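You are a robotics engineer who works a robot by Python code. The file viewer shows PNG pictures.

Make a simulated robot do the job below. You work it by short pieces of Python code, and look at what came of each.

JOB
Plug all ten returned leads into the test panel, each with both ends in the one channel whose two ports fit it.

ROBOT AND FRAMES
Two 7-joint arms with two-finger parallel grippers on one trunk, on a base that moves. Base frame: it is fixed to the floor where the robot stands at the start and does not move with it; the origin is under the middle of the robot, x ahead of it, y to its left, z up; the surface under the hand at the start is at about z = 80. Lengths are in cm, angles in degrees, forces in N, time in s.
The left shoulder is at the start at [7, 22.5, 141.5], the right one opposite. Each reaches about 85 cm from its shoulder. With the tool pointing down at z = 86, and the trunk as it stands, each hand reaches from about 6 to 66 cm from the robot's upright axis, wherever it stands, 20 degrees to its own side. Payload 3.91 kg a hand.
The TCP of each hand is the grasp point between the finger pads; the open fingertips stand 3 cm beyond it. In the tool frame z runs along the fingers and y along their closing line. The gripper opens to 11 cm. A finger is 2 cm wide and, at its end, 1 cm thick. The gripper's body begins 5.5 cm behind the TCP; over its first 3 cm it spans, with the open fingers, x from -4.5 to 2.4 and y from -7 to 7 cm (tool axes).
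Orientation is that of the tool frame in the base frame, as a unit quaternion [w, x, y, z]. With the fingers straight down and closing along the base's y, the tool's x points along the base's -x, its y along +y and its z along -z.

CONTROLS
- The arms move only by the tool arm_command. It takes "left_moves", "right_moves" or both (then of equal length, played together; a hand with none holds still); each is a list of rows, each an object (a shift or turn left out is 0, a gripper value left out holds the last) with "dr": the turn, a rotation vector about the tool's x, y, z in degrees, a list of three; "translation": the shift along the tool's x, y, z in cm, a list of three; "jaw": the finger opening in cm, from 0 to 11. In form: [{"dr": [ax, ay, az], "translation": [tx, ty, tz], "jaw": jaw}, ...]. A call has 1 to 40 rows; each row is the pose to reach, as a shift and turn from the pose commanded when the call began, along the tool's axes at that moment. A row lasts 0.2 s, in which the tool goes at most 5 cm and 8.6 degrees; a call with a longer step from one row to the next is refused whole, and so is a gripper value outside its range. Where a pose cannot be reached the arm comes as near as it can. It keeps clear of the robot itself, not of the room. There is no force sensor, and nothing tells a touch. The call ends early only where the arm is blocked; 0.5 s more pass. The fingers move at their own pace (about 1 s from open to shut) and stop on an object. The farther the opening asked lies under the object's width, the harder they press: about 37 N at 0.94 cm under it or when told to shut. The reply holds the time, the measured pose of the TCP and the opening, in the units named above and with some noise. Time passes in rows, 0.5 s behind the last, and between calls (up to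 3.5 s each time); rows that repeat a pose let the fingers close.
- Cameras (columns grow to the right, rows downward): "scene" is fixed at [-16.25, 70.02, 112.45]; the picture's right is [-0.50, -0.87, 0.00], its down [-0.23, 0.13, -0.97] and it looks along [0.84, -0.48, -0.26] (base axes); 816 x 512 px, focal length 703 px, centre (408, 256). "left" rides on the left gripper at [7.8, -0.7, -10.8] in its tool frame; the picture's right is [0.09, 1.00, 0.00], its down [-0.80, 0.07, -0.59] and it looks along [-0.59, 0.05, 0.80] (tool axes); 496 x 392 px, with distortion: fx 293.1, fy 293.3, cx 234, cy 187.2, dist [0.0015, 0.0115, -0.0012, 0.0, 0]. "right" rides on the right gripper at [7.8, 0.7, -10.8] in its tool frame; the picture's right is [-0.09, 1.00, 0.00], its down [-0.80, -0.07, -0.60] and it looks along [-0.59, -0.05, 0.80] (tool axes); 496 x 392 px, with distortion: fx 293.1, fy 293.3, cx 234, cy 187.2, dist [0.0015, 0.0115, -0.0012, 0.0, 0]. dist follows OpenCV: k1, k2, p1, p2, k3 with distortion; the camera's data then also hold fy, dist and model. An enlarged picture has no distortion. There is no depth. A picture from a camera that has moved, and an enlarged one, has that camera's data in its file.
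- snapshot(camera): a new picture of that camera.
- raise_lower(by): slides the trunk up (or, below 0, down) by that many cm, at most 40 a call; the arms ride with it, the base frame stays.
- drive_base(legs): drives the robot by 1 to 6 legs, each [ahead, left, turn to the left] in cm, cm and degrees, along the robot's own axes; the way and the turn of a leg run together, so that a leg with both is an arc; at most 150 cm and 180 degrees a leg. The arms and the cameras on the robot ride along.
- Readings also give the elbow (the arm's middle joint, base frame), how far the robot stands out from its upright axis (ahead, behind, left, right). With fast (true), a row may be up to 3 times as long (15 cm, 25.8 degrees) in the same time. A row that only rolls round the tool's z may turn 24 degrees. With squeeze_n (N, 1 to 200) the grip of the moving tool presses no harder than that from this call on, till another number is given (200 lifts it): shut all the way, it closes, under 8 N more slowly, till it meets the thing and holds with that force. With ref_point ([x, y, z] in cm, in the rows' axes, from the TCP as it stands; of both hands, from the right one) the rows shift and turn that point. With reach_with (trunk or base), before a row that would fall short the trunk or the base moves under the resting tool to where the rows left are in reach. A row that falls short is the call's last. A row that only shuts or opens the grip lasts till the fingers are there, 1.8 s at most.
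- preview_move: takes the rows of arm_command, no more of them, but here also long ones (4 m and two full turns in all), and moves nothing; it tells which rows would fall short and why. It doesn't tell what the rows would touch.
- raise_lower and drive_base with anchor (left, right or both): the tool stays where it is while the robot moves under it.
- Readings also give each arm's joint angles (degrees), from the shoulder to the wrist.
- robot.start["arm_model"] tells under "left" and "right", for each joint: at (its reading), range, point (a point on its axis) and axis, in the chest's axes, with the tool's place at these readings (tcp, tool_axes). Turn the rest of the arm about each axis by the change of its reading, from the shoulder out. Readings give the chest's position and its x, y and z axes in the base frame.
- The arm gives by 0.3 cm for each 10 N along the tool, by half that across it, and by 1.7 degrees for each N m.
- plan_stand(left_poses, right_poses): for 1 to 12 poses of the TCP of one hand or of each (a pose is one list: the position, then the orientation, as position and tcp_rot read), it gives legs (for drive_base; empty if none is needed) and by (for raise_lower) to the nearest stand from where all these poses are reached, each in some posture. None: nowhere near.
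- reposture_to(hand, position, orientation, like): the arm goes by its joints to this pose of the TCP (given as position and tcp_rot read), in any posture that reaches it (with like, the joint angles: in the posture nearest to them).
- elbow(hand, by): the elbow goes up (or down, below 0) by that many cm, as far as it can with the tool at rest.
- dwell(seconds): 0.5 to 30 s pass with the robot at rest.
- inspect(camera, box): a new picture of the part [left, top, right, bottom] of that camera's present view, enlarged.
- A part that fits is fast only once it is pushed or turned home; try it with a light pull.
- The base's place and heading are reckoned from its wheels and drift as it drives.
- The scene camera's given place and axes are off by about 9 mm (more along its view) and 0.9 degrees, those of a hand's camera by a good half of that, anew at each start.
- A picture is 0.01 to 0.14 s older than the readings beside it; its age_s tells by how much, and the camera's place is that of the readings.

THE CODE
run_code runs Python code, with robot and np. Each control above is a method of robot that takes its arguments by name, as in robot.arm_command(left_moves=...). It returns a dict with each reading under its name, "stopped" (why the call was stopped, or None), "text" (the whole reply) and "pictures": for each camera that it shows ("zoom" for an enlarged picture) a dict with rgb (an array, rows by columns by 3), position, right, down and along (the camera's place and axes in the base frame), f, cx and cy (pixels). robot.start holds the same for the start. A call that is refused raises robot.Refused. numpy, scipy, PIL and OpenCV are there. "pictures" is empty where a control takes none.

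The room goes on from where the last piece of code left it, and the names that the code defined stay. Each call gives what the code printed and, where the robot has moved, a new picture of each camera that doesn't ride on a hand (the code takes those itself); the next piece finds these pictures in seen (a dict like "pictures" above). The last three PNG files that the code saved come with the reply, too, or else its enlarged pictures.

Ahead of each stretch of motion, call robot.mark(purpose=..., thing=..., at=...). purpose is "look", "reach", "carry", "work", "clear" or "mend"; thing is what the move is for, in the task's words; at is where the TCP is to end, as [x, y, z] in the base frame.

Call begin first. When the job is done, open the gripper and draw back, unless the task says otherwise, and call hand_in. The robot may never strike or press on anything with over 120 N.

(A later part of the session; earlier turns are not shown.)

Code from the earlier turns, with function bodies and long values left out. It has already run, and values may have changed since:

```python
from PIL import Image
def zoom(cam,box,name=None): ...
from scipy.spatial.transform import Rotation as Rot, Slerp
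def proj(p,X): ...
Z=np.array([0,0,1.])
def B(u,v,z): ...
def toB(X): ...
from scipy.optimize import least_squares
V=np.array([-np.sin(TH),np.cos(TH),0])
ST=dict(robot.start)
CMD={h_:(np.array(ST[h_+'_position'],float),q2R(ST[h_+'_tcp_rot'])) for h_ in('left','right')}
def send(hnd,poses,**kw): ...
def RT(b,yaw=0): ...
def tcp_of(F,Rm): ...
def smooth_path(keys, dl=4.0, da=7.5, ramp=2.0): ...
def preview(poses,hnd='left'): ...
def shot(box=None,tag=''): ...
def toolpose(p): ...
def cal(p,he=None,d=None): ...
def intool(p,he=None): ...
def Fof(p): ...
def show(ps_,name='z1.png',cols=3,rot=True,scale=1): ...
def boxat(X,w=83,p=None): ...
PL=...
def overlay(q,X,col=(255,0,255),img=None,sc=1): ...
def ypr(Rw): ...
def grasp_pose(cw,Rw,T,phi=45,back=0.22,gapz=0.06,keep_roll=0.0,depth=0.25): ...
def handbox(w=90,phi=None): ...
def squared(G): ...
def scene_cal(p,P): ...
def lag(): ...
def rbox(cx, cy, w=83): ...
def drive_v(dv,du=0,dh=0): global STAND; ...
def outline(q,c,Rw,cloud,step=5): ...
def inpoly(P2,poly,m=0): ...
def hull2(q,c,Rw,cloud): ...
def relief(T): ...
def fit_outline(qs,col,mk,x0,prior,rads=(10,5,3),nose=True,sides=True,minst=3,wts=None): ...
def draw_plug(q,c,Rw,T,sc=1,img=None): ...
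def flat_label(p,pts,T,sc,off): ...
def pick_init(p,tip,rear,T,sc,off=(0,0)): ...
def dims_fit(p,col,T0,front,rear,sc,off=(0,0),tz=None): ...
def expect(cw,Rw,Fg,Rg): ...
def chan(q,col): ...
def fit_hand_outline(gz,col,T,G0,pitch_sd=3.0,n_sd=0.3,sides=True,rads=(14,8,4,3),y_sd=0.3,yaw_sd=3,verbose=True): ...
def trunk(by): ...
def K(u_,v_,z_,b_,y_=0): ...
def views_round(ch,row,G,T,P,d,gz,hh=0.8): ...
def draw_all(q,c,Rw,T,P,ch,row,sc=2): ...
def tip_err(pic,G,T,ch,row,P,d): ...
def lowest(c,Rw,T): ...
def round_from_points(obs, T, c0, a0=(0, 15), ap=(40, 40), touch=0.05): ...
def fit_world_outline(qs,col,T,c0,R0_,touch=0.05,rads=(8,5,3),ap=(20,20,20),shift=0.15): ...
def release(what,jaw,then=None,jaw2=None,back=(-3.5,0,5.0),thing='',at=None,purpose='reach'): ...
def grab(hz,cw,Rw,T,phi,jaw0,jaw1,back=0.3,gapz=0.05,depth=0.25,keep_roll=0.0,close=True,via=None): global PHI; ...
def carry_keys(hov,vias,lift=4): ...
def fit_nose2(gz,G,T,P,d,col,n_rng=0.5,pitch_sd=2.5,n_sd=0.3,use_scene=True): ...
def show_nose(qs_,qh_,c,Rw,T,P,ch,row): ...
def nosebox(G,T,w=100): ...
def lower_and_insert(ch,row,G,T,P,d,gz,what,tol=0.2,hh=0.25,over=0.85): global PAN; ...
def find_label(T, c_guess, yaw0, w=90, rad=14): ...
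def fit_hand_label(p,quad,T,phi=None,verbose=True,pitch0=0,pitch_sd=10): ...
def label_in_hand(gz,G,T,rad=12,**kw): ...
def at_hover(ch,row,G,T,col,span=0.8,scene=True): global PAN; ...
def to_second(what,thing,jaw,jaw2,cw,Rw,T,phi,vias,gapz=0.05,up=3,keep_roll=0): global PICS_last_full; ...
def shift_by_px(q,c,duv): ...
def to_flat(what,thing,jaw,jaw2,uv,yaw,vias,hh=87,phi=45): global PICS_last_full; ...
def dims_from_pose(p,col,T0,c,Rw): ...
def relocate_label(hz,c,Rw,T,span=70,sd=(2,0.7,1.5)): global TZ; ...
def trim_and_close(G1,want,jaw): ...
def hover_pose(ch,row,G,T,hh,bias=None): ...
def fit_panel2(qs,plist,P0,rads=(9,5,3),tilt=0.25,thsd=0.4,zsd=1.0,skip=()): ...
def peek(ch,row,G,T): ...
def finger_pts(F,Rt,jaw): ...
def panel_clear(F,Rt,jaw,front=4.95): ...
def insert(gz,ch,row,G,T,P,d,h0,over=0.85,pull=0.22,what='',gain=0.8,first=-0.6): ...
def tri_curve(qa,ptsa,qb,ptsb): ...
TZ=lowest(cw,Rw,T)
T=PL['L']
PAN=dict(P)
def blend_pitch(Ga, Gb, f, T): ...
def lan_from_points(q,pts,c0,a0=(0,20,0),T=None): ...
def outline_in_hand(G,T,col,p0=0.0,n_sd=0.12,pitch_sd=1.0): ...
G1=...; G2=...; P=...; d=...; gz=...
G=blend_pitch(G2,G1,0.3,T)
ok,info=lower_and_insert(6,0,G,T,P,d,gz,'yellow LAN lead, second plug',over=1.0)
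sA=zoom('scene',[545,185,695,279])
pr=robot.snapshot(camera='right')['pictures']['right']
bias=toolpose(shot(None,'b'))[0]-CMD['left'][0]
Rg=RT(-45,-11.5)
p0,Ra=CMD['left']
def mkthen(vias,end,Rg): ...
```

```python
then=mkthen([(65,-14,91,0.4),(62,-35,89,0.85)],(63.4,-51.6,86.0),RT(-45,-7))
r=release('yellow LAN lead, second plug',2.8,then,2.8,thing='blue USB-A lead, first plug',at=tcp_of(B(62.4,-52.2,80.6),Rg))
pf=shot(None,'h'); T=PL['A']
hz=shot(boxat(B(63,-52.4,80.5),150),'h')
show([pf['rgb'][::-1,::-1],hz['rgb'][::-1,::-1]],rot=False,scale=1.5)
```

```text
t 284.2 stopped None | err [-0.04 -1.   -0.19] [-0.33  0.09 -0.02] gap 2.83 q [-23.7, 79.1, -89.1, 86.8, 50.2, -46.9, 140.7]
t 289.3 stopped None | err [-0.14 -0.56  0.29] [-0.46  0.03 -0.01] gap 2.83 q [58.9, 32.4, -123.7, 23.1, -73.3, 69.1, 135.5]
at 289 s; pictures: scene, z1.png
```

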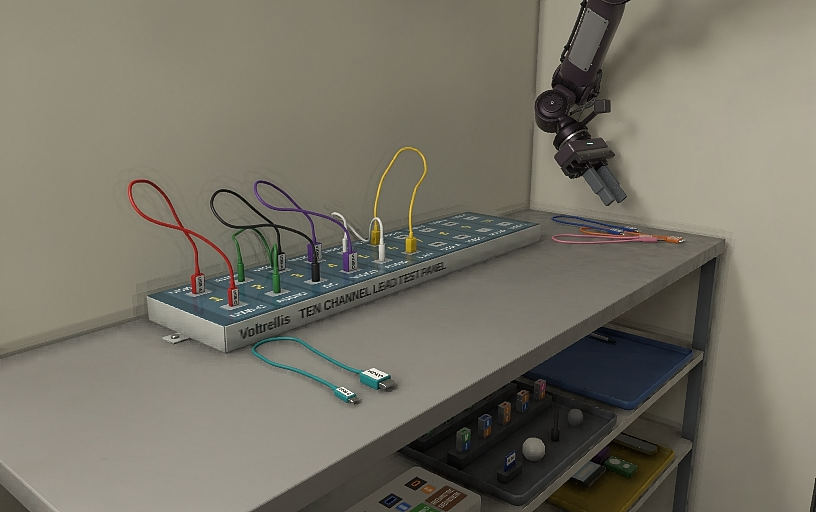

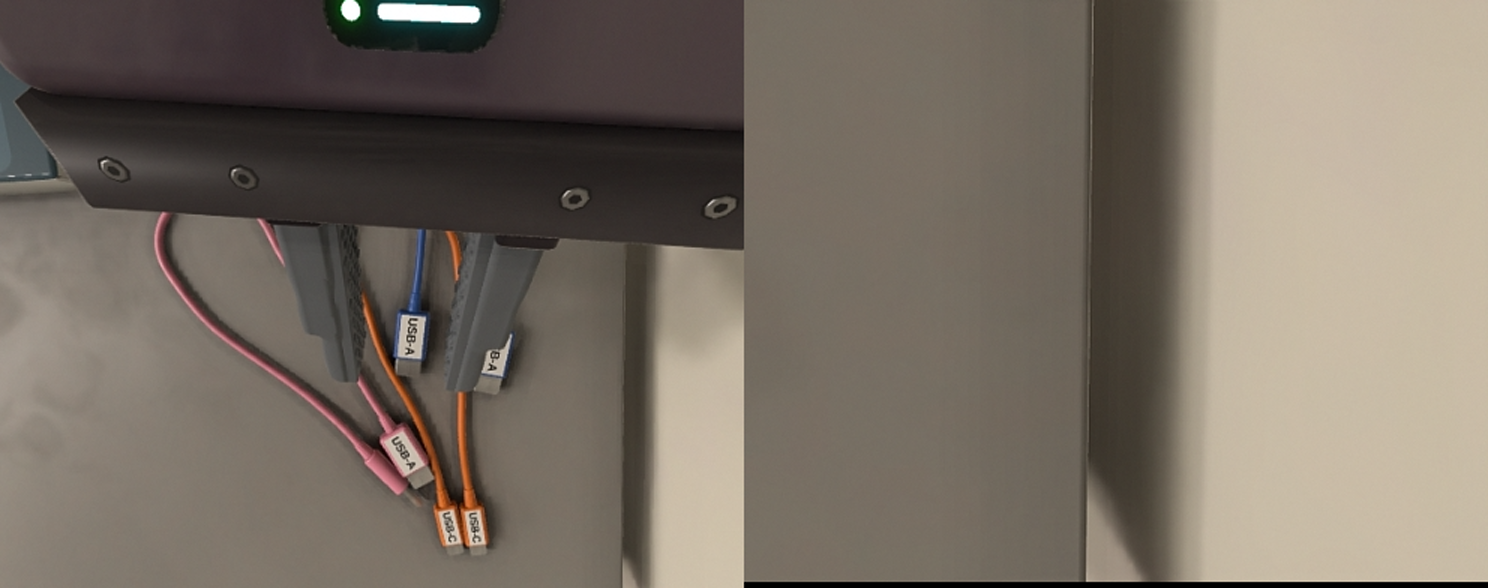

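```python
PICS_last_full=pf
def ray_z(q,uv,z):
    s=least_squares(lambda x:(proj(q,np.array([[x[0],x[1],z]]))[0][0]-uv),B(60,-50,0)[:2]); return np.r_[s.x,z]
hz2=shot(boxat(B(59,-51.5,80.4),170),'h')
hz,cw,Rw=find_label(T,B(62.6,-52.2,80.3),-11.5)
print(toB(cw),ypr(Rw),TZ)
show([hz2['rgb'][::-1,::-1],draw_plug(cal(hz),cw,Rw,T)[::-1,::-1]],rot=False,scale=1.6)
qf=cal(pf)
for nm,xy in dict(table_edge1=(625,300),table_edge2=(622,580),wallshadow=(657,300)).items():
    uv=np.array([495,391])-np.array(xy)/1.5; print(nm,toB(ray_z(qf,uv,TZ)))
```

```text
  label [ 62.69 -52.32  80.17] yaw -8.4 table z 79.775 res 0.3
[ 62.69 -52.32  80.17] [-8.44  0.    0.  ] 79.91496971292953
table_edge1 [ 63.88 -62.66  79.91]
table_edge2 [ 49.05 -62.8   79.91]
wallshadow [ 63.82 -64.13  79.91]
at 289 s; pictures: z1.png
```

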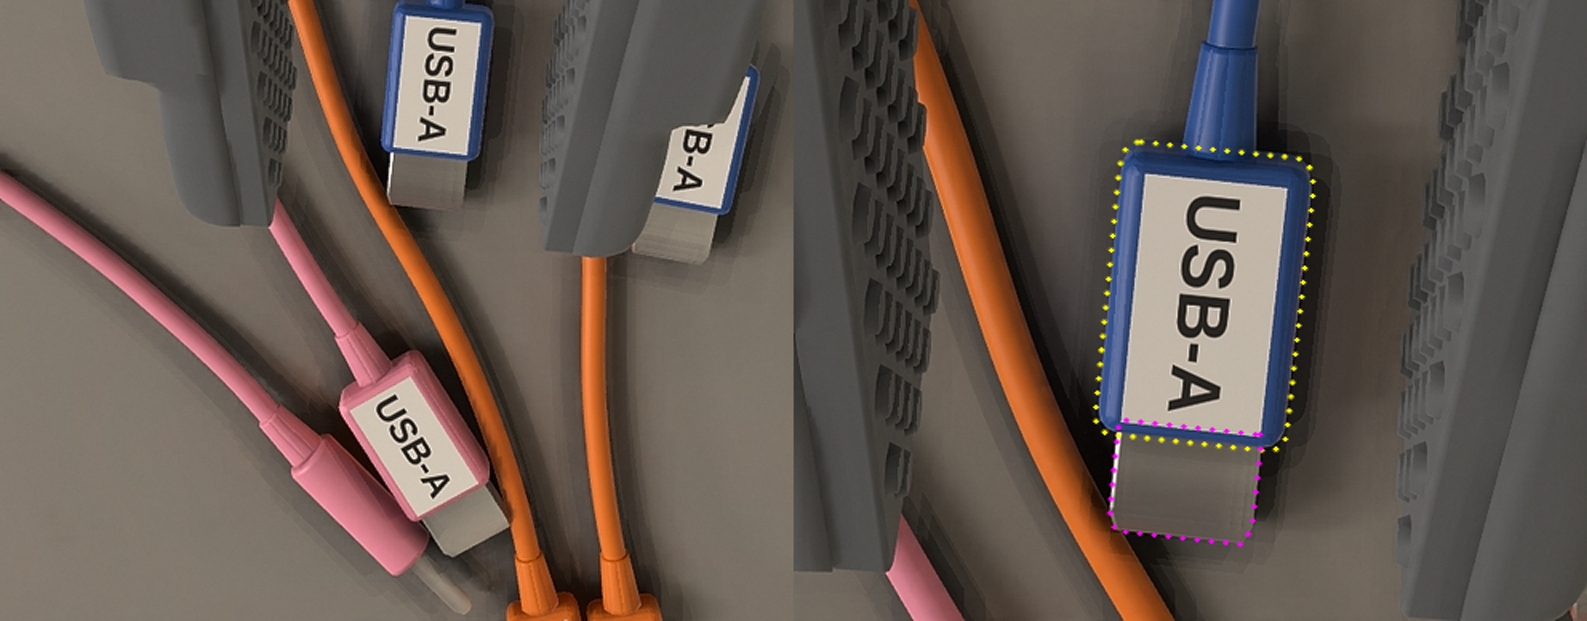

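```python
TZ=79.8
hz3=shot(boxat(cw-2.0*Rw[:,0],130),'h'); q=cal(hz3)
def corner_track(F,Rt,jaw):
    c_=F+(Rt[:,0] if Rt[2,0]<0 else -Rt[:,0])
    return np.array([c_+s*(jaw/2+t)*Rt[:,1] for s in(-1,1) for t in np.linspace(0,1,8)])
Fg,Rg=grasp_pose(cw,Rw,T,45,back=0.3,gapz=0.1); print(toB(Fg),toB(Fg-22*Rg[:,2]))
img=overlay(q,corner_track(Fg,Rg,2.3),(0,255,0),None,1)
img=overlay(q,corner_track(Fg-2.5*Rw[:,0],Rg,1.9),(255,255,0),img,1)
show([img[::-1,::-1]],rot=False,scale=2)
```

```text
[ 62.5  -52.29  80.61] [ 77.89 -54.57  96.16]
at 289 s; pictures: z1.png
```

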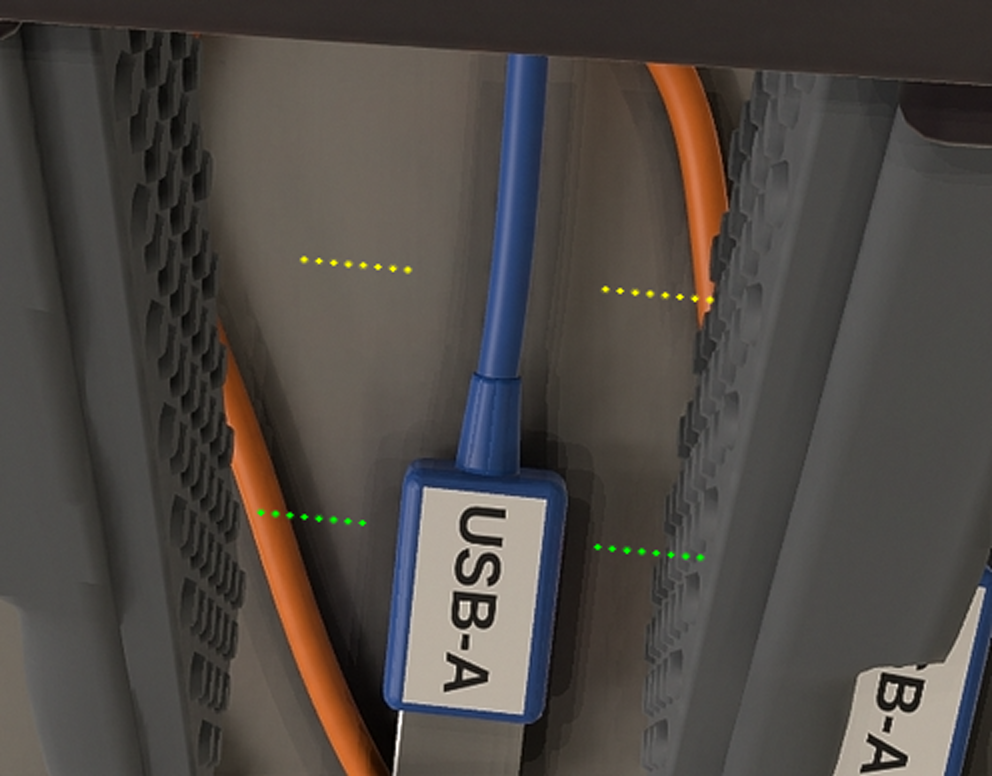

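```python
G=grab(hz,cw,Rw,T,45,2.8,2.25,back=0.3,gapz=0.12,close=False)
if G is not None:
    gz=shot(handbox(110),'g'); show([gz['rgb'][::-1,::-1],draw_plug(intool(gz),*G,T)[::-1,::-1]],rot=False,scale=1.5)
```

```text
t 290.7 stopped None | err [-0.15 -0.87  0.55] [-0.28  0.04  0.16] gap 2.23 q [52.2, 26.2, -134.8, 15.5, -45.0, 79.6, 159.1]
  expected (p,w,n) [-0.19  0.   -0.45] F [ 62.5  -52.29  80.63] wrist [ 77.89 -54.57  96.18]
at 291 s; pictures: scene, z1.png
```

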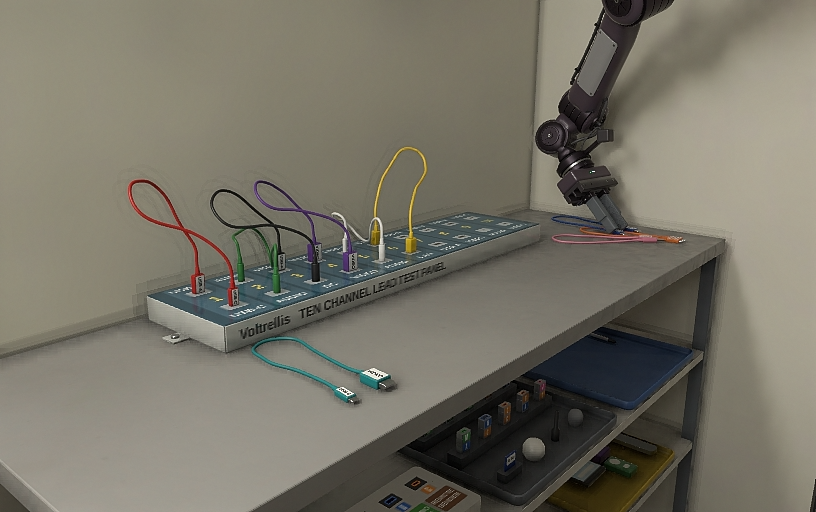

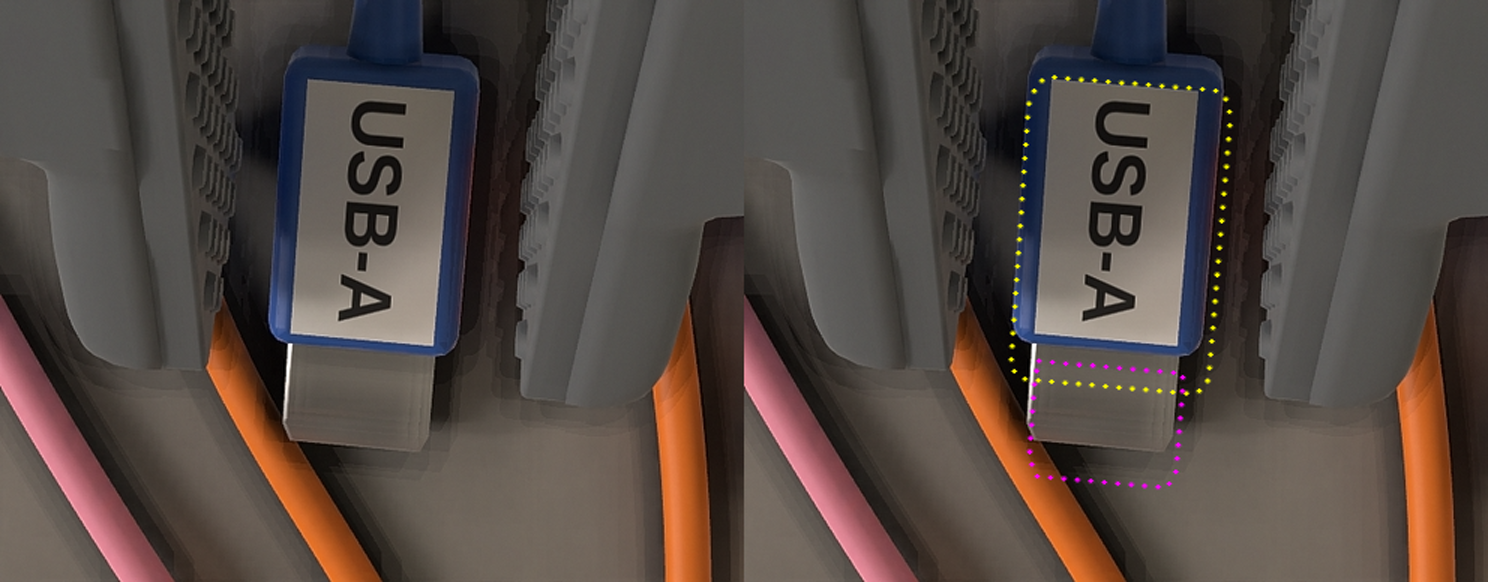

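```python
G0=(G[0]-0.3*G[1][:,0],G[1])
G1=label_in_hand(gz,G0,T,rad=12)
print(G1[1].T@(G1[0]-[0,0,3]))
```

```text
  plug centre - F (p,w,n): [-0.412, -0.052, -0.634] roll,pitch,yaw [ 0.51  0.26 -0.01] res 0.19
[-0.41 -0.05 -0.63]
at 291 s; pictures: none, as the robot has not moved
```

```python
G=trim_and_close(G1,[-0.17,0,-0.42],1.85)
gz=shot(handbox(110),'g'); G1=label_in_hand(gz,G,T,rad=14)
show([gz['rgb'][::-1,::-1],draw_plug(intool(gz),*G1,T)[::-1,::-1]],rot=False,scale=1.5)
```

```text
t 291.9 stopped None | err [-0.32 -0.74  0.64] [-0.38  0.54  0.06] gap 1.42 q [51.5, 25.8, -136.2, 14.3, -41.7, 81.3, 161.9]
  plug centre - F (p,w,n): [-0.269, -0.155, 0.154] roll,pitch,yaw [-18.44  -0.1    0.86] res 17.43
at 292 s; pictures: scene, z1.png
```

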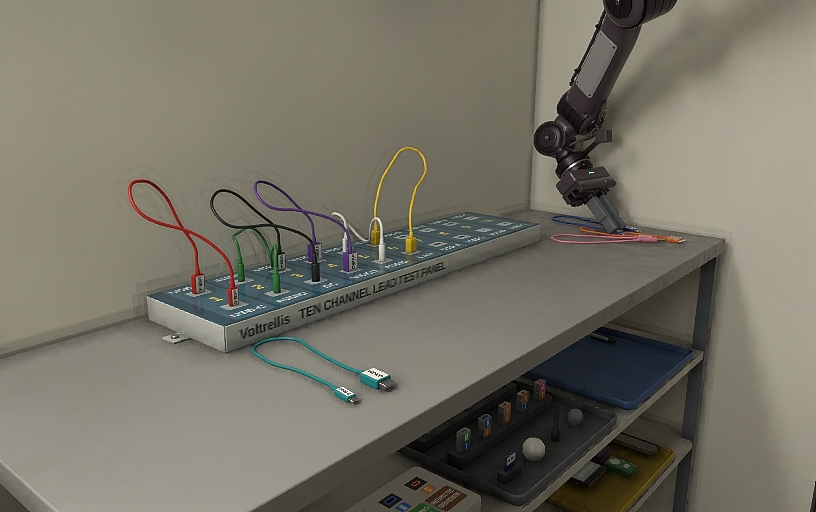

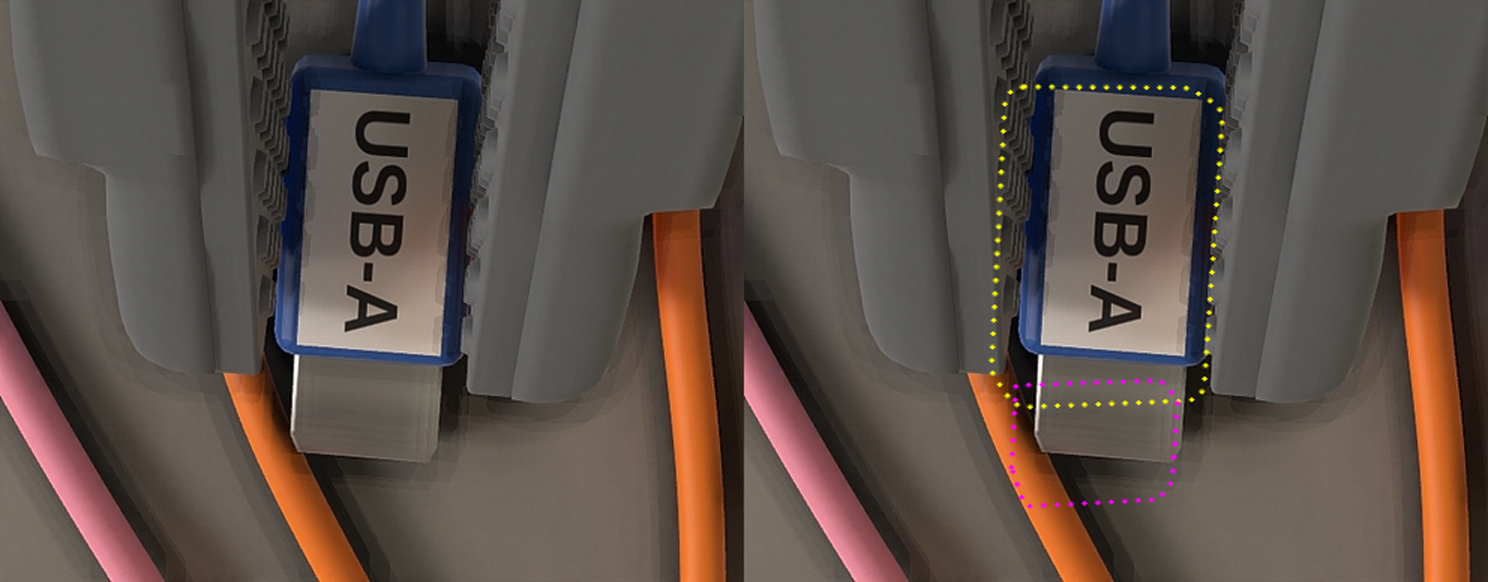

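```python
G0=(G[0]-0.22*G[1][:,0]-0.1*G[1][:,2],G[1])
G1=label_in_hand(gz,G0,T,rad=8)
g2=shot(rbox(243,300,70) if False else handbox(83),'g')
s_=zoom('scene',[617-34,228-21,617+34,228+21])
show([np.clip(g2['rgb'][::-1,::-1]*1.5,0,255).astype(np.uint8),draw_plug(intool(gz),*G1,T)[::-1,::-1]],rot=False,scale=1.5)
Image.fromarray(s_['rgb']).save('z2.png')
```

```text
plug centre - F (p,w,n): [-0.351, -0.001, -0.568] roll,pitch,yaw [1.   0.05 0.65] res 0.17
at 295 s; pictures: z1.png, z2.png
```

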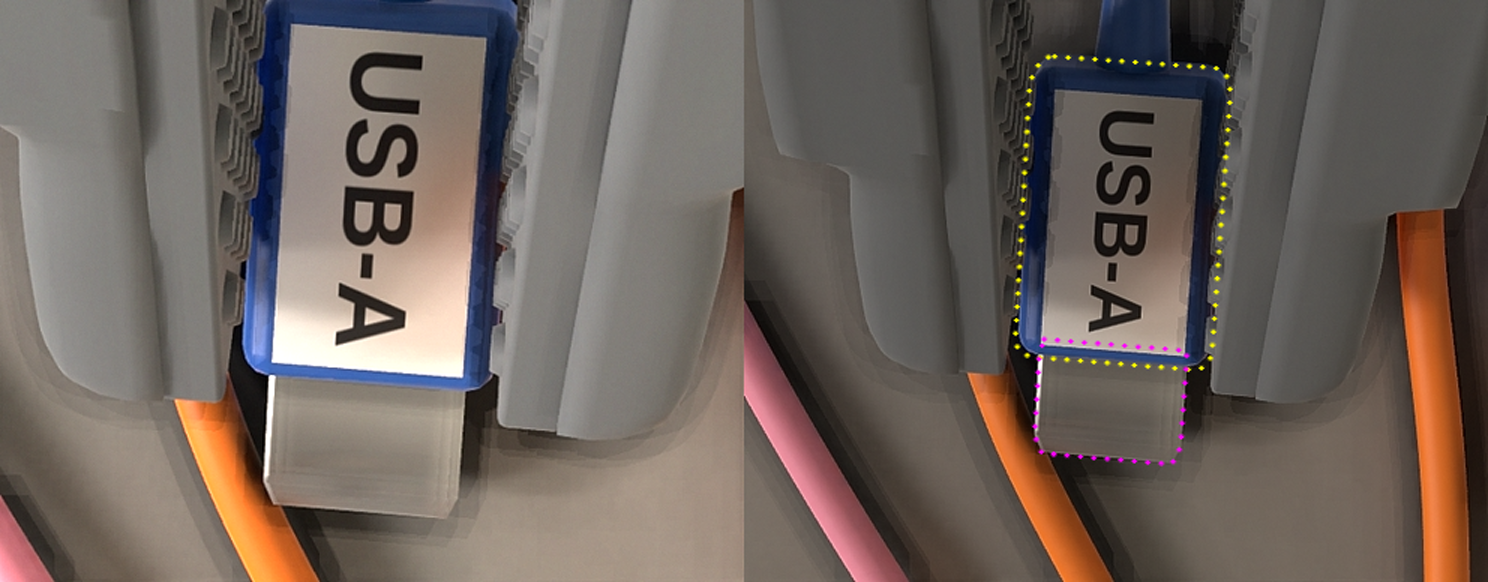

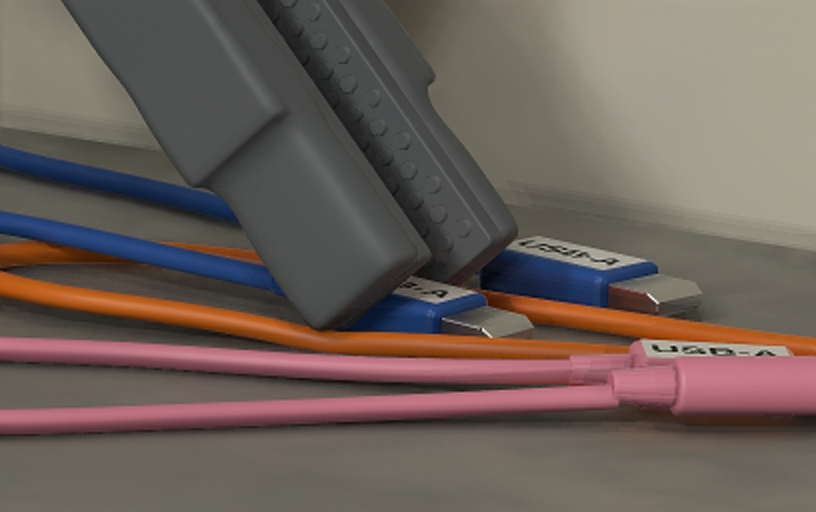

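```python
G=squared(G1)
q=scene_cal(sA,PAN)
pts=[(345,246),(290,236),(230,224),(160,212),(100,203),(55,194),(38,183),(55,174),(100,171),(160,177),(220,192),(290,212),(350,225),(420,234)]
X=np.array([ray_z(q,np.array(p_),80.1) for p_ in pts]); print(np.round([toB(x) for x in X],1)[:,:2].tolist(),np.linalg.norm(np.diff(X,axis=0),axis=1).sum())
print(toB(ST['left_elbow']),ST['chest position'])
p0,Ra=CMD['left']
for keys in ([K(62,-52.5,90,-45,-8),K(58,-53,105,-45,-8),K(56,-51,117,-45,-8),K(53,-27,117,-45,-8)],
             [K(62,-52.5,90,-42,-8),K(58,-53,105,-35,-8),K(56,-51,117,-30,-8),K(53,-27,117,-30,-8)],
             [K(62,-52.5,90,-42,-8),K(58,-53,105,-30,-8),K(56,-51,117,-20,-8),K(53,-27,117,-20,-8)]):
    print(preview(smooth_path([CMD['left']]+keys,ramp=4)))
```

```text
[[65.0, -54.6], [67.2, -54.8], [69.7, -55.1], [72.5, -55.2], [74.9, -55.1], [77.0, -55.3], [78.4, -56.6], [78.7, -58.5], [77.7, -60.1], [75.5, -60.7], [72.5, -59.8], [69.0, -58.4], [66.4, -57.9], [63.9, -58.2]] 32.18137264414792
[ 57.78 -42.46 121.92] [25.13, -23.36, 140.12]
left hand would fall short: row 13, 14, 15, 16, 17, 18, 19, 20 (row 13: joint 3, 5, 7 at its end (1 is at the shoulder); short by 2.2 cm and 0.0 degrees; another posture of the arm reaches the last pose; with reach_with the robot looks for a place from which the rows are in reach)
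left hand would fall short: row 10, 11, 12, 13, 14, 15, 16, 17, 18, 19, 20 (row 10: joint 5, 7 at its end (1 is at the shoulder); short by 3.0 cm and 1.0 degrees; another posture of the arm reaches the last pose; with reach_with the robot looks for a place from which the rows are in reach)
left hand would fall short: row 9, 10, 11, 12, 13, 14, 15, 16, 17, 18, 19, 20 (row 9: joint 5, 7 at its end (1 is at the shoulder); short by 1.6 cm and 1.0 degrees; the last pose is in reach with the trunk moved by -15.0 cm; with reach_with the robot looks for a place from which the rows are in reach)
at 299 s; pictures: scene
```

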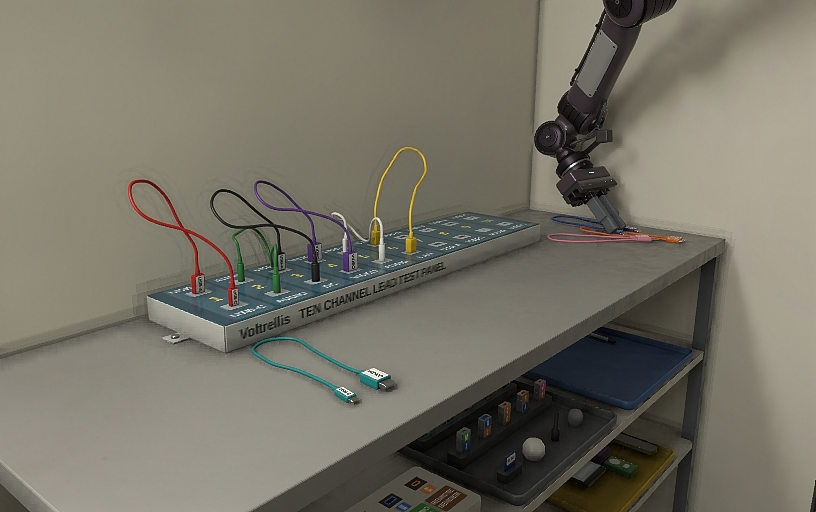

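```python
s2=zoom('scene',[545,185,695,279]); Image.fromarray(s2['rgb']).save('z1.png')
pf=shot(None,'h'); PICS_last_full=pf; show([pf['rgb'][::-1,::-1]],'z2.png',rot=False,scale=2)
```

```text
at 300 s; pictures: z1.png, z2.png
```

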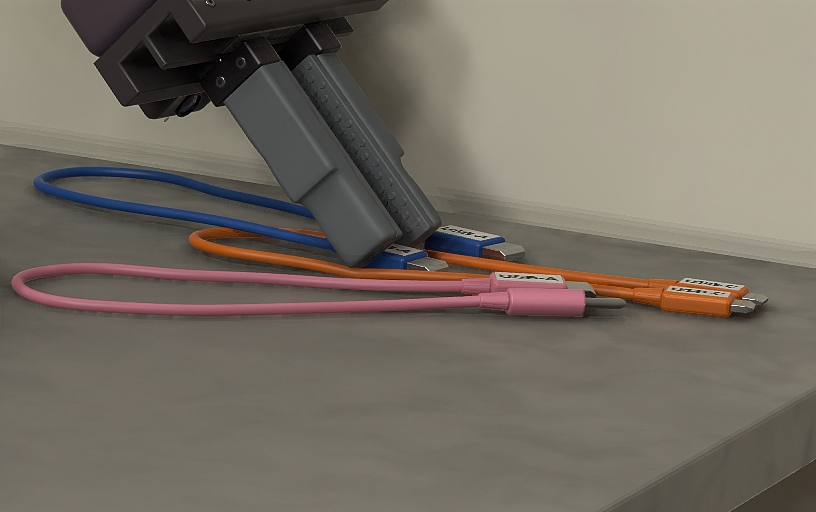

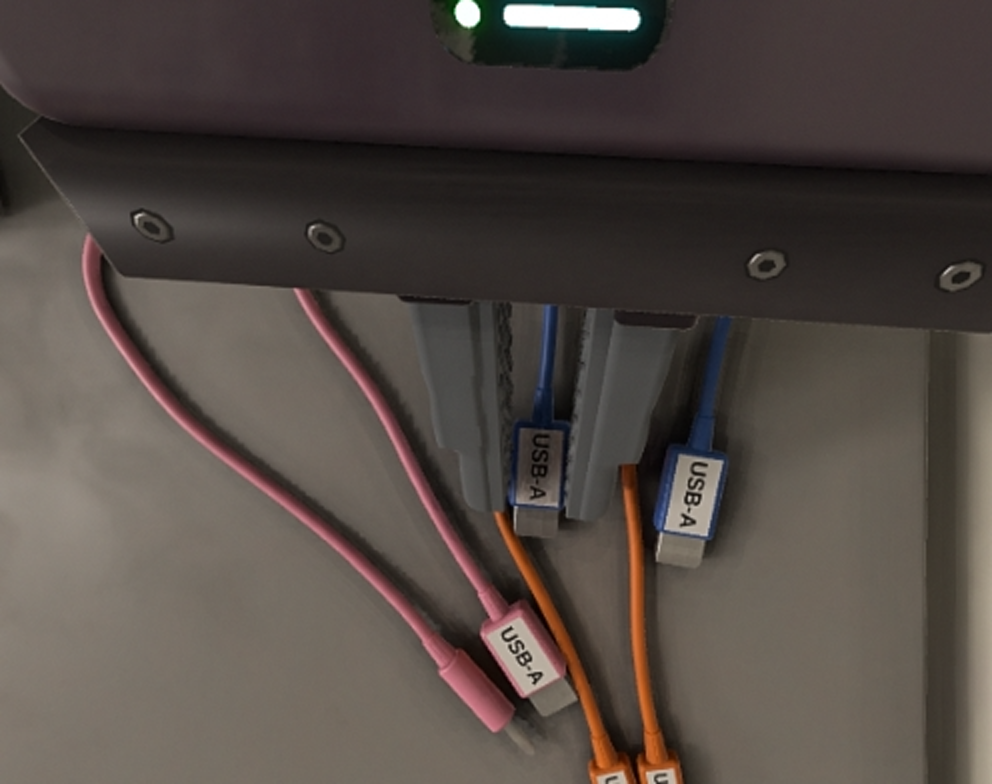

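```python
import time,re
t0=time.time(); out=[]
for tilt,zz in ((-45,115),(-30,114),(-15,112),(0,110),(20,108),(45,106)):
    for yaw in (-8,-20,-35):
        for uu in (57,62):
            keys=[K(62,-52.2,86,-45,-8.5),K((62+uu)/2,-51,(86+zz)/2,(tilt-45)/2,(yaw-8.5)/2),K(uu,-49,zz,tilt,yaw),K(uu-3,-28,zz,tilt,yaw)]
            tx=preview(smooth_path([CMD['left']]+keys,ramp=3))
            print(tilt,zz,yaw,uu,re.sub(r'left hand would fall short: ','',tx)[:150])
print(time.time()-t0)
```

```text
-45 115 -8 57 row 12, 13, 14, 15, 16, 17, 18 (row 12: joint 3, 5 at its end (1 is at the shoulder); short by 2.7 cm and 0.0 degrees; another posture of the arm reac
-45 115 -8 62 row 11, 12, 13, 14, 15, 16, 17, 18 (row 11: joint 3, 5 at its end (1 is at the shoulder); short by 1.8 cm and 0.0 degrees; another posture of the arm 
-45 115 -20 57 row 12, 13, 14, 15, 16, 17, 18 (row 12: joint 3, 5 at its end (1 is at the shoulder); short by 3.0 cm and 0.0 degrees; another posture of the arm reac
-45 115 -20 62 row 10, 11, 12, 13, 14, 15, 16, 17, 18 (row 10: joint 3, 5 at its end (1 is at the shoulder); short by 0.7 cm and 0.0 degrees; another posture of the 
-45 115 -35 57 row 11, 12, 13, 14, 15, 16, 17, 18 (row 11: joint 3, 5 at its end (1 is at the shoulder); short by 1.6 cm and 1.0 degrees; another posture of the arm 
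-45 115 -35 62 row 10, 11, 12, 13, 14, 15, 16, 17, 18 (row 10: joint 3, 5 at its end (1 is at the shoulder); short by 3.4 cm and 3.0 degrees; another posture of the 
-30 114 -8 57 row 10, 11, 12, 13, 14, 15, 16, 17, 18 (row 10: joint 5, 7 at its end (1 is at the shoulder); short by 2.5 cm and 1.0 degrees; another posture of the 
-30 114 -8 62 row 11, 12, 13, 14, 15, 16, 17 (row 11: joint 3, 5 at its end (1 is at the shoulder); short by 2.9 cm and 1.0 degrees; another posture of the arm reac
-30 114 -20 57 row 12, 13, 14, 15, 16, 17, 18 (row 12: joint 3, 5 at its end (1 is at the shoulder); short by 2.2 cm and 0.0 degrees; another posture of the arm reac
-30 114 -20 62 row 11, 12, 13, 14, 15, 16, 17 (row 11: joint 3, 5 at its end (1 is at the shoulder); short by 2.9 cm and 1.0 degrees; another posture of the arm reac
-30 114 -35 57 row 12, 13, 14, 15, 16, 17, 18 (row 12: joint 3, 5 at its end (1 is at the shoulder); short by 1.6 cm and 0.0 degrees; another posture of the arm reac
-30 114 -35 62 row 11, 12, 13, 14, 15, 16, 17 (row 11: joint 3, 5 at its end (1 is at the shoulder); short by 3.2 cm and 1.0 degrees; another posture of the arm reac
-15 112 -8 57 row 8, 9, 10, 11, 12, 13, 14, 15, 16, 17 (row 8: joint 5, 7 at its end (1 is at the shoulder); short by 1.5 cm and 2.0 degrees; no clear posture reach
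-15 112 -8 62 row 9, 10, 11, 12, 13, 14, 15, 16, 17 (row 9: joint 5, 7 at its end (1 is at the shoulder); short by 1.1 cm and 1.0 degrees; another posture of the ar
-15 112 -20 57 row 9, 10, 11, 12, 13, 14, 15, 16, 17 (row 9: joint 5, 7 at its end (1 is at the shoulder); short by 0.7 cm and 1.0 degrees; no clear posture reaches 
-15 112 -20 62 row 11, 12, 13, 14, 15, 16, 17 (row 11: joint 3, 5 at its end (1 is at the shoulder); short by 2.6 cm and 1.0 degrees; another posture of the arm reac
-15 112 -35 57 row 11, 12, 13, 14, 15, 16, 17 (row 11: joint 3, 5 at its end (1 is at the shoulder); short by 0.4 cm and 0.0 degrees; no clear posture reaches the la
-15 112 -35 62 row 11, 12, 13, 14, 15, 16, 17 (row 11: joint 3, 5 at its end (1 is at the shoulder); short by 2.2 cm and 1.0 degrees; another posture of the arm reac
0 110 -8 57 row 8, 9, 10, 11, 12, 13, 14, 15, 16, 17 (row 8: joint 5, 7 at its end (1 is at the shoulder); short by 4.0 cm and 7.0 degrees; no clear posture reach
0 110 -8 62 row 8, 9, 10, 11, 12, 13, 14, 15, 16, 17 (row 8: joint 5, 7 at its end (1 is at the shoulder); short by 1.8 cm and 3.0 degrees; no clear posture reach
0 110 -20 57 row 8, 9, 10, 11, 12, 13, 14, 15, 16, 17 (row 8: joint 5, 7 at its end (1 is at the shoulder); short by 1.1 cm and 2.0 degrees; no clear posture reach
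0 110 -20 62 row 9, 10, 11, 12, 13, 14, 15, 16, 17 (row 9: joint 5, 7 at its end (1 is at the shoulder); short by 0.8 cm and 2.0 degrees; no clear posture reaches 
0 110 -35 57 row 11, 12, 13, 14, 15, 16, 17 (row 11: joint 5, 7 at its end (1 is at the shoulder); short by 2.7 cm and 2.0 degrees; no clear posture reaches the la
0 110 -35 62 row 11, 12, 13, 14, 15, 16, 17 (row 11: joint 3, 5 at its end (1 is at the shoulder); short by 2.0 cm and 1.0 degrees; no clear posture reaches the la
20 108 -8 57 row 8, 9, 10, 11, 12, 13, 14, 15, 16, 17, 18, 19 (row 8: joint 5, 7 at its end (1 is at the shoulder); short by 1.7 cm and 4.0 degrees; no clear postu
20 108 -8 62 row 9, 10, 11, 12, 13, 14, 15, 16, 17, 18, 19 (row 9: joint 5, 7 at its end (1 is at the shoulder); short by 2.6 cm and 7.0 degrees; no clear posture 
20 108 -20 57 row 9, 10, 11, 12, 13, 14, 15, 16, 17, 18, 19 (row 9: joint 5, 7 at its end (1 is at the shoulder); short by 2.4 cm and 6.0 degrees; no clear posture 
20 108 -20 62 row 10, 11, 12, 13, 14, 15, 16, 17, 18, 19 (row 10: joint 5, 7 at its end (1 is at the shoulder); short by 2.4 cm and 7.0 degrees; no clear posture re
20 108 -35 57 row 11, 12, 13, 14, 15, 16, 17, 18, 19, 20 (row 11: joint 5, 7 at its end (1 is at the shoulder); short by 1.3 cm and 4.0 degrees; no clear posture re
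20 108 -35 62 row 14, 15, 16, 17, 18, 19, 20 (row 14: joint 4 at its end (1 is at the shoulder); short by 0.7 cm and 0.0 degrees; no clear posture reaches the last 
45 106 -8 57 row 9, 10, 11, 12, 13, 14, 15, 16, 17, 18, 19, 20, 21, 22 (row 9: joint 5, 7 at its end (1 is at the shoulder); short by 1.7 cm and 7.0 degrees; no cl
45 106 -8 62 row 9, 10, 11, 12, 13, 14, 15, 16, 17, 18, 19, 20, 21, 22 (row 9: joint 5, 7 at its end (1 is at the shoulder); short by 0.7 cm and 2.0 degrees; no cl
45 106 -20 57 row 9, 10, 11, 12, 13, 14, 15, 16, 17, 18, 19, 20, 21, 22 (row 9: joint 5, 7 at its end (1 is at the shoulder); short by 0.4 cm and 1.0 degrees; no cl
45 106 -20 62 row 10, 11, 12, 13, 14, 15, 16, 17, 18, 19, 20, 21, 22 (row 10: joint 5, 7 at its end (1 is at the shoulder); short by 0.5 cm and 2.0 degrees; no clea
45 106 -35 57 row 12, 13, 14, 15, 16, 17, 18, 19, 20, 21, 22, 23 (row 12: joint 5, 7 at its end (1 is at the shoulder); short by 1.0 cm and 4.0 degrees; no clear po
45 106 -35 62 row 16, 17, 18, 19, 20, 21, 22, 23 (row 16: joint 4 at its end (1 is at the shoulder); short by 0.9 cm and 2.0 degrees; no clear posture reaches the l
22.843565702438354
at 300 s; pictures: scene
```

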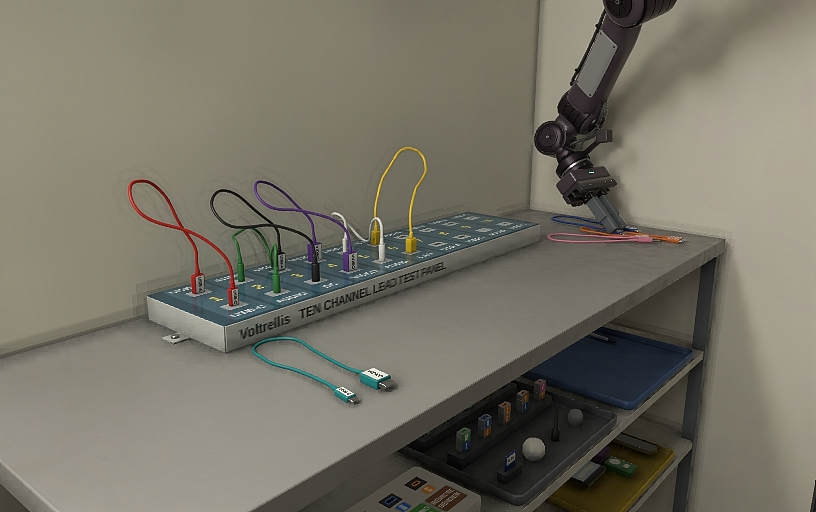

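```python
def short(tx):
    if 'every row' in tx: return 'ok'
    m=re.search(r'\(row (\d+): ([^;(]*)',tx); return 'row %s %s'%(m.group(1),m.group(2)) if m else tx[:80]
def sh(k,dv): return (k[0]-dv*V,k[1])
lift=[K(62,-52.2,88,-45,-8.5),K(57,-52,103,-45,-8.5),K(54,-50,114.5,-45,-8.5)]
hov=hover_pose(7,1,G,T,0.8,bias=np.zeros(3)); hov0=hover_pose(7,0,G,T,0.8,bias=np.zeros(3))
for dv in (12,17,22,27):
    vl=-50+dv
    base=lift+[sh(k,dv) for k in [K(54,vl+4,108,-40,-8),K(57,(vl-12)/2,100,-20,-6),K(66,-13,93,15,-3),K(77,-14,89,42,0),hov]]
    o=[short(preview(base))]
    for yaw,v2 in ((0,-17),(10,-20),(20,-24),(30,-27)):
        seq=base+[sh(k,dv) for k in [K(78,-14.5,90,45,0),K(70,-16,92,20,yaw/3),K(64,v2,86,-24,yaw),K(63.5,v2,81,-24,yaw),K(65,-18,87,5,yaw/2),hov0]]
        o.append((yaw,short(preview(seq))))
    print(dv,o)
```

```text
12 ['row 3 joint 5, 7 at its end ', (0, 'row 3 joint 5, 7 at its end '), (10, 'row 3 joint 5, 7 at its end '), (20, 'row 3 joint 5, 7 at its end '), (30, 'row 3 joint 5, 7 at its end ')]
17 ['row 3 joint 5, 7 at its end ', (0, 'row 3 joint 5, 7 at its end '), (10, 'row 3 joint 5, 7 at its end '), (20, 'row 3 joint 5, 7 at its end '), (30, 'row 3 joint 5, 7 at its end ')]
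22 ['row 3 joint 5, 7 at its end ', (0, 'row 3 joint 5, 7 at its end '), (10, 'row 3 joint 5, 7 at its end '), (20, 'row 3 joint 5, 7 at its end '), (30, 'row 3 joint 5, 7 at its end ')]
27 ['row 3 joint 5, 7 at its end ', (0, 'row 3 joint 5, 7 at its end '), (10, 'row 3 joint 5, 7 at its end '), (20, 'row 3 joint 5, 7 at its end '), (30, 'row 3 joint 5, 7 at its end ')]
at 300 s; pictures: scene
```

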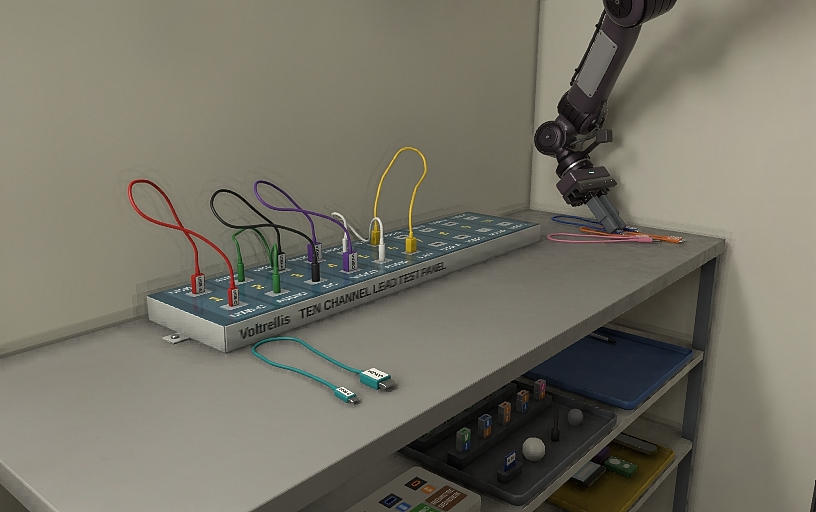

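```python
for uu,yaw,tilt in ((57,-8.5,-45),(57,-14,-45),(54,-18,-45),(60,-8.5,-45),(57,-10,-55),(54,-12,-55)):
    lift=[K(62,-52.2,88,-45,-8.5),K((62+uu)/2,-51.5,101,(tilt-45)/2,(yaw-8.5)/2),K(uu,-50,114.5,tilt,yaw)]
    print(uu,yaw,tilt,short(preview(lift)),'wrist',toB(lift[-1][0]-19*lift[-1][1][:,2]))
lift=[K(62,-52.2,88,-45,-8.5),K(59.5,-51.5,101,-45,-11),K(57,-50,114.5,-45,-14)]
for dv in (12,17,22,27):
    vl=-50+dv
    base=lift+[sh(k,dv) for k in [K(55,vl+3,107,-42,-14),K(57,(vl-12)/2,99,-28,-12),K(66,-13,93,10,-8),K(77,-14,89,42,-2),hov]]
    o=[short(preview(base))]
    for yaw,v2 in ((0,-17),(10,-20),(20,-24),(30,-27)):
        seq=base+[sh(k,dv) for k in [K(78,-14.5,90,45,0),K(70,-16,92,20,yaw/3),K(64,v2,86,-24,yaw),K(63.5,v2,81,-24,yaw),K(65,-18,87,5,yaw/2),hov0]]
        o.append((yaw,short(preview(seq))))
    print(dv,o)
```

```text
57 -8.5 -45 ok wrist [ 72.39 -52.3  130.06]
57 -14 -45 ok wrist [ 72.09 -53.76 130.06]
54 -18 -45 ok wrist [ 68.79 -54.81 130.06]
60 -8.5 -45 ok wrist [ 75.39 -52.3  130.06]
57 -10 -55 ok wrist [ 74.75 -53.13 127.12]
54 -12 -55 ok wrist [ 71.63 -53.75 127.12]
12 ['ok', (0, 'ok'), (10, 'ok'), (20, 'row 11 joint 3, 7 at its end '), (30, 'row 11 joint 3, 7 at its end ')]
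17 ['ok', (0, 'ok'), (10, 'ok'), (20, 'row 11 joint 3, 7 at its end '), (30, 'row 11 joint 3, 7 at its end ')]
22 ['ok', (0, 'ok'), (10, 'row 10 joint 7 at its end '), (20, 'row 10 joint 7 at its end '), (30, 'row 10 joint 7 at its end ')]
27 ['ok', (0, 'ok'), (10, 'ok'), (20, 'ok'), (30, 'ok')]
at 300 s; pictures: scene
```

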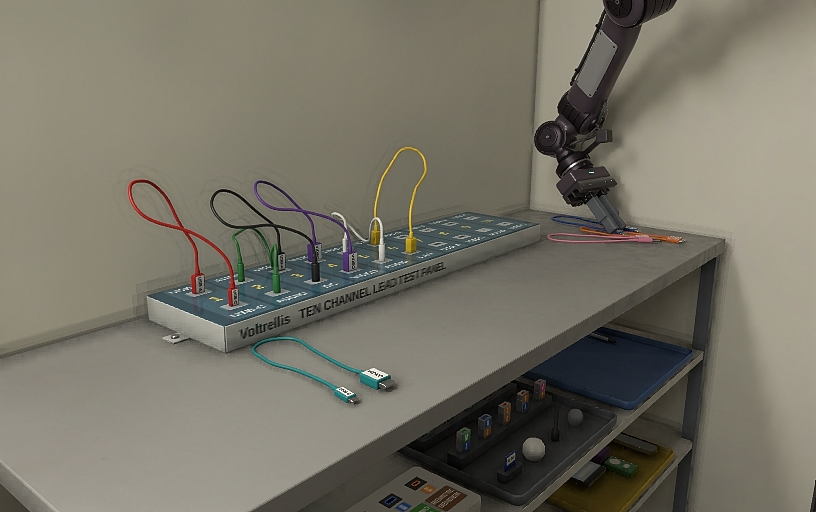

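```python
p0,Ra=CMD['left']
lift=[(p0+5*Z,Ra),K(59.5,-51.5,101,-45,-10.5),K(57,-51,114.5,-45,-12)]
path=smooth_path([CMD['left']]+lift,dl=3.4,ramp=4); tx=preview(path); print(len(path),tx)
if 'every row' in tx:
    robot.mark(purpose='carry',thing='blue USB-A lead, first plug',at=list(hov[0]))
    send('left',path)
    s2=zoom('scene',[400,20,816,281]); Image.fromarray(s2['rgb']).save('z1.png')
    pf=shot(None,'h'); PICS_last_full=pf; show([pf['rgb'][::-1,::-1]],'z2.png',rot=False,scale=1.5)
```

```text
15 every row is in reach
t 302.9 stopped None | err [-0.03 -0.6   0.32] [-0.35  0.29  0.21] gap 1.43 q [118.2, 68.3, -131.5, 95.9, -84.9, 52.8, 164.3]
at 303 s; pictures: scene, z1.png, z2.png
```

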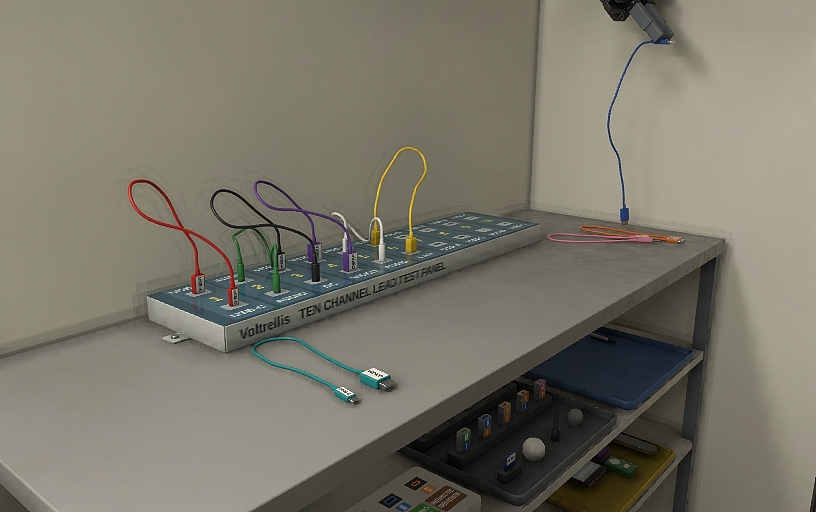

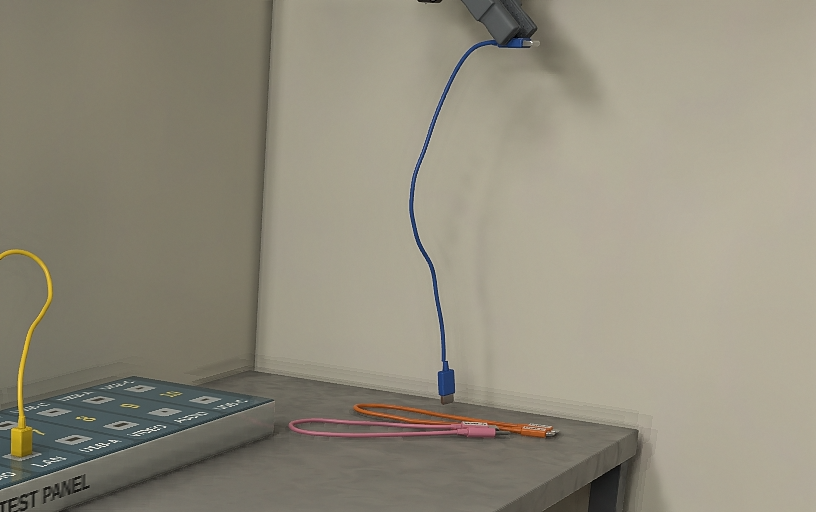

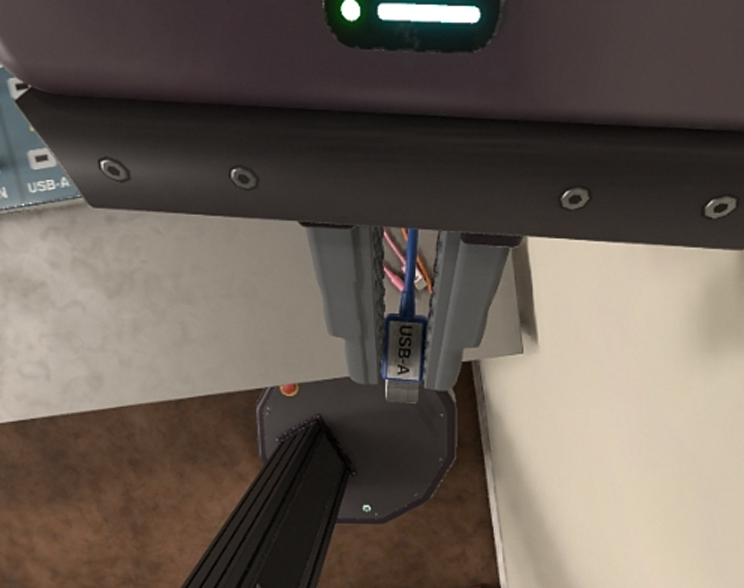

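```python
s3=zoom('scene',[625-45,218-28,625+45,218+28]); Image.fromarray(s3['rgb']).save('z1.png')
q=scene_cal(s2,PAN)
def ray_v(q,uv,v_):
    s=least_squares(lambda x:(proj(q,B(x[0],v_,x[1])[None])[0][0]-uv),[60,90]); return s.x
for v_ in(-50,-52,-54,-56): print(v_,ray_v(q,np.array([447,404.]),v_),ray_v(q,np.array([538,43.]),v_))
print(toB(Fof(pf)))
```

```text
-50 [59.27 82.6 ] [ 54.15 114.47]
-52 [60.12 82.12] [ 54.92 114.53]
-54 [60.97 81.65] [ 55.68 114.58]
-56 [61.82 81.18] [ 56.45 114.64]
[ 56.67 -51.43 114.8 ]
at 305 s; pictures: z1.png
```

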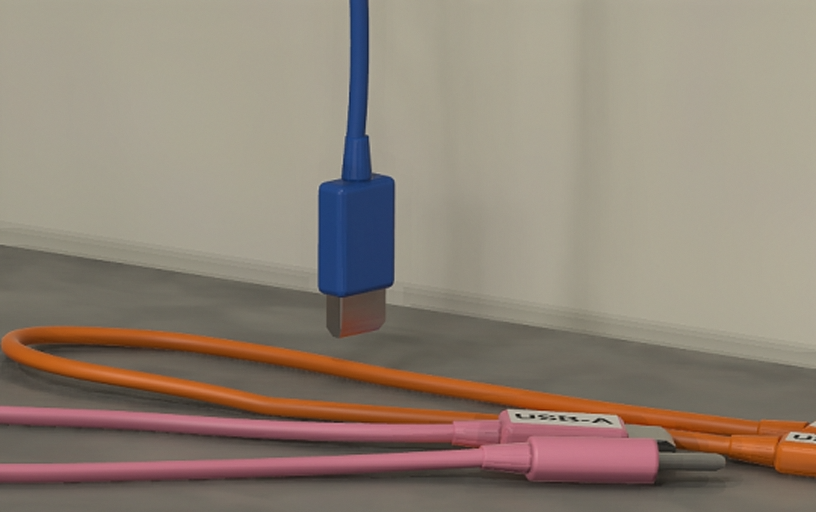

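```python
robot.mark(purpose='carry',thing='blue USB-A lead, first plug',at=list(hov[0]))
pf=drive_v(27); PICS_last_full=pf
s2=zoom('scene',[300,0,816,324]); Image.fromarray(s2['rgb']).save('z1.png')
```

```text
drive [-24.9  10.5   0. ] t 307.1 stopped None robot [ 16.01  -3.41 140.45] [16.5, 2.13, -47.1] F [ 57.05 -24.25 114.74] q [118.1, 68.3, -131.4, 95.9, -84.7, 52.7, 164.3]
at 307 s; pictures: scene, z1.png
```

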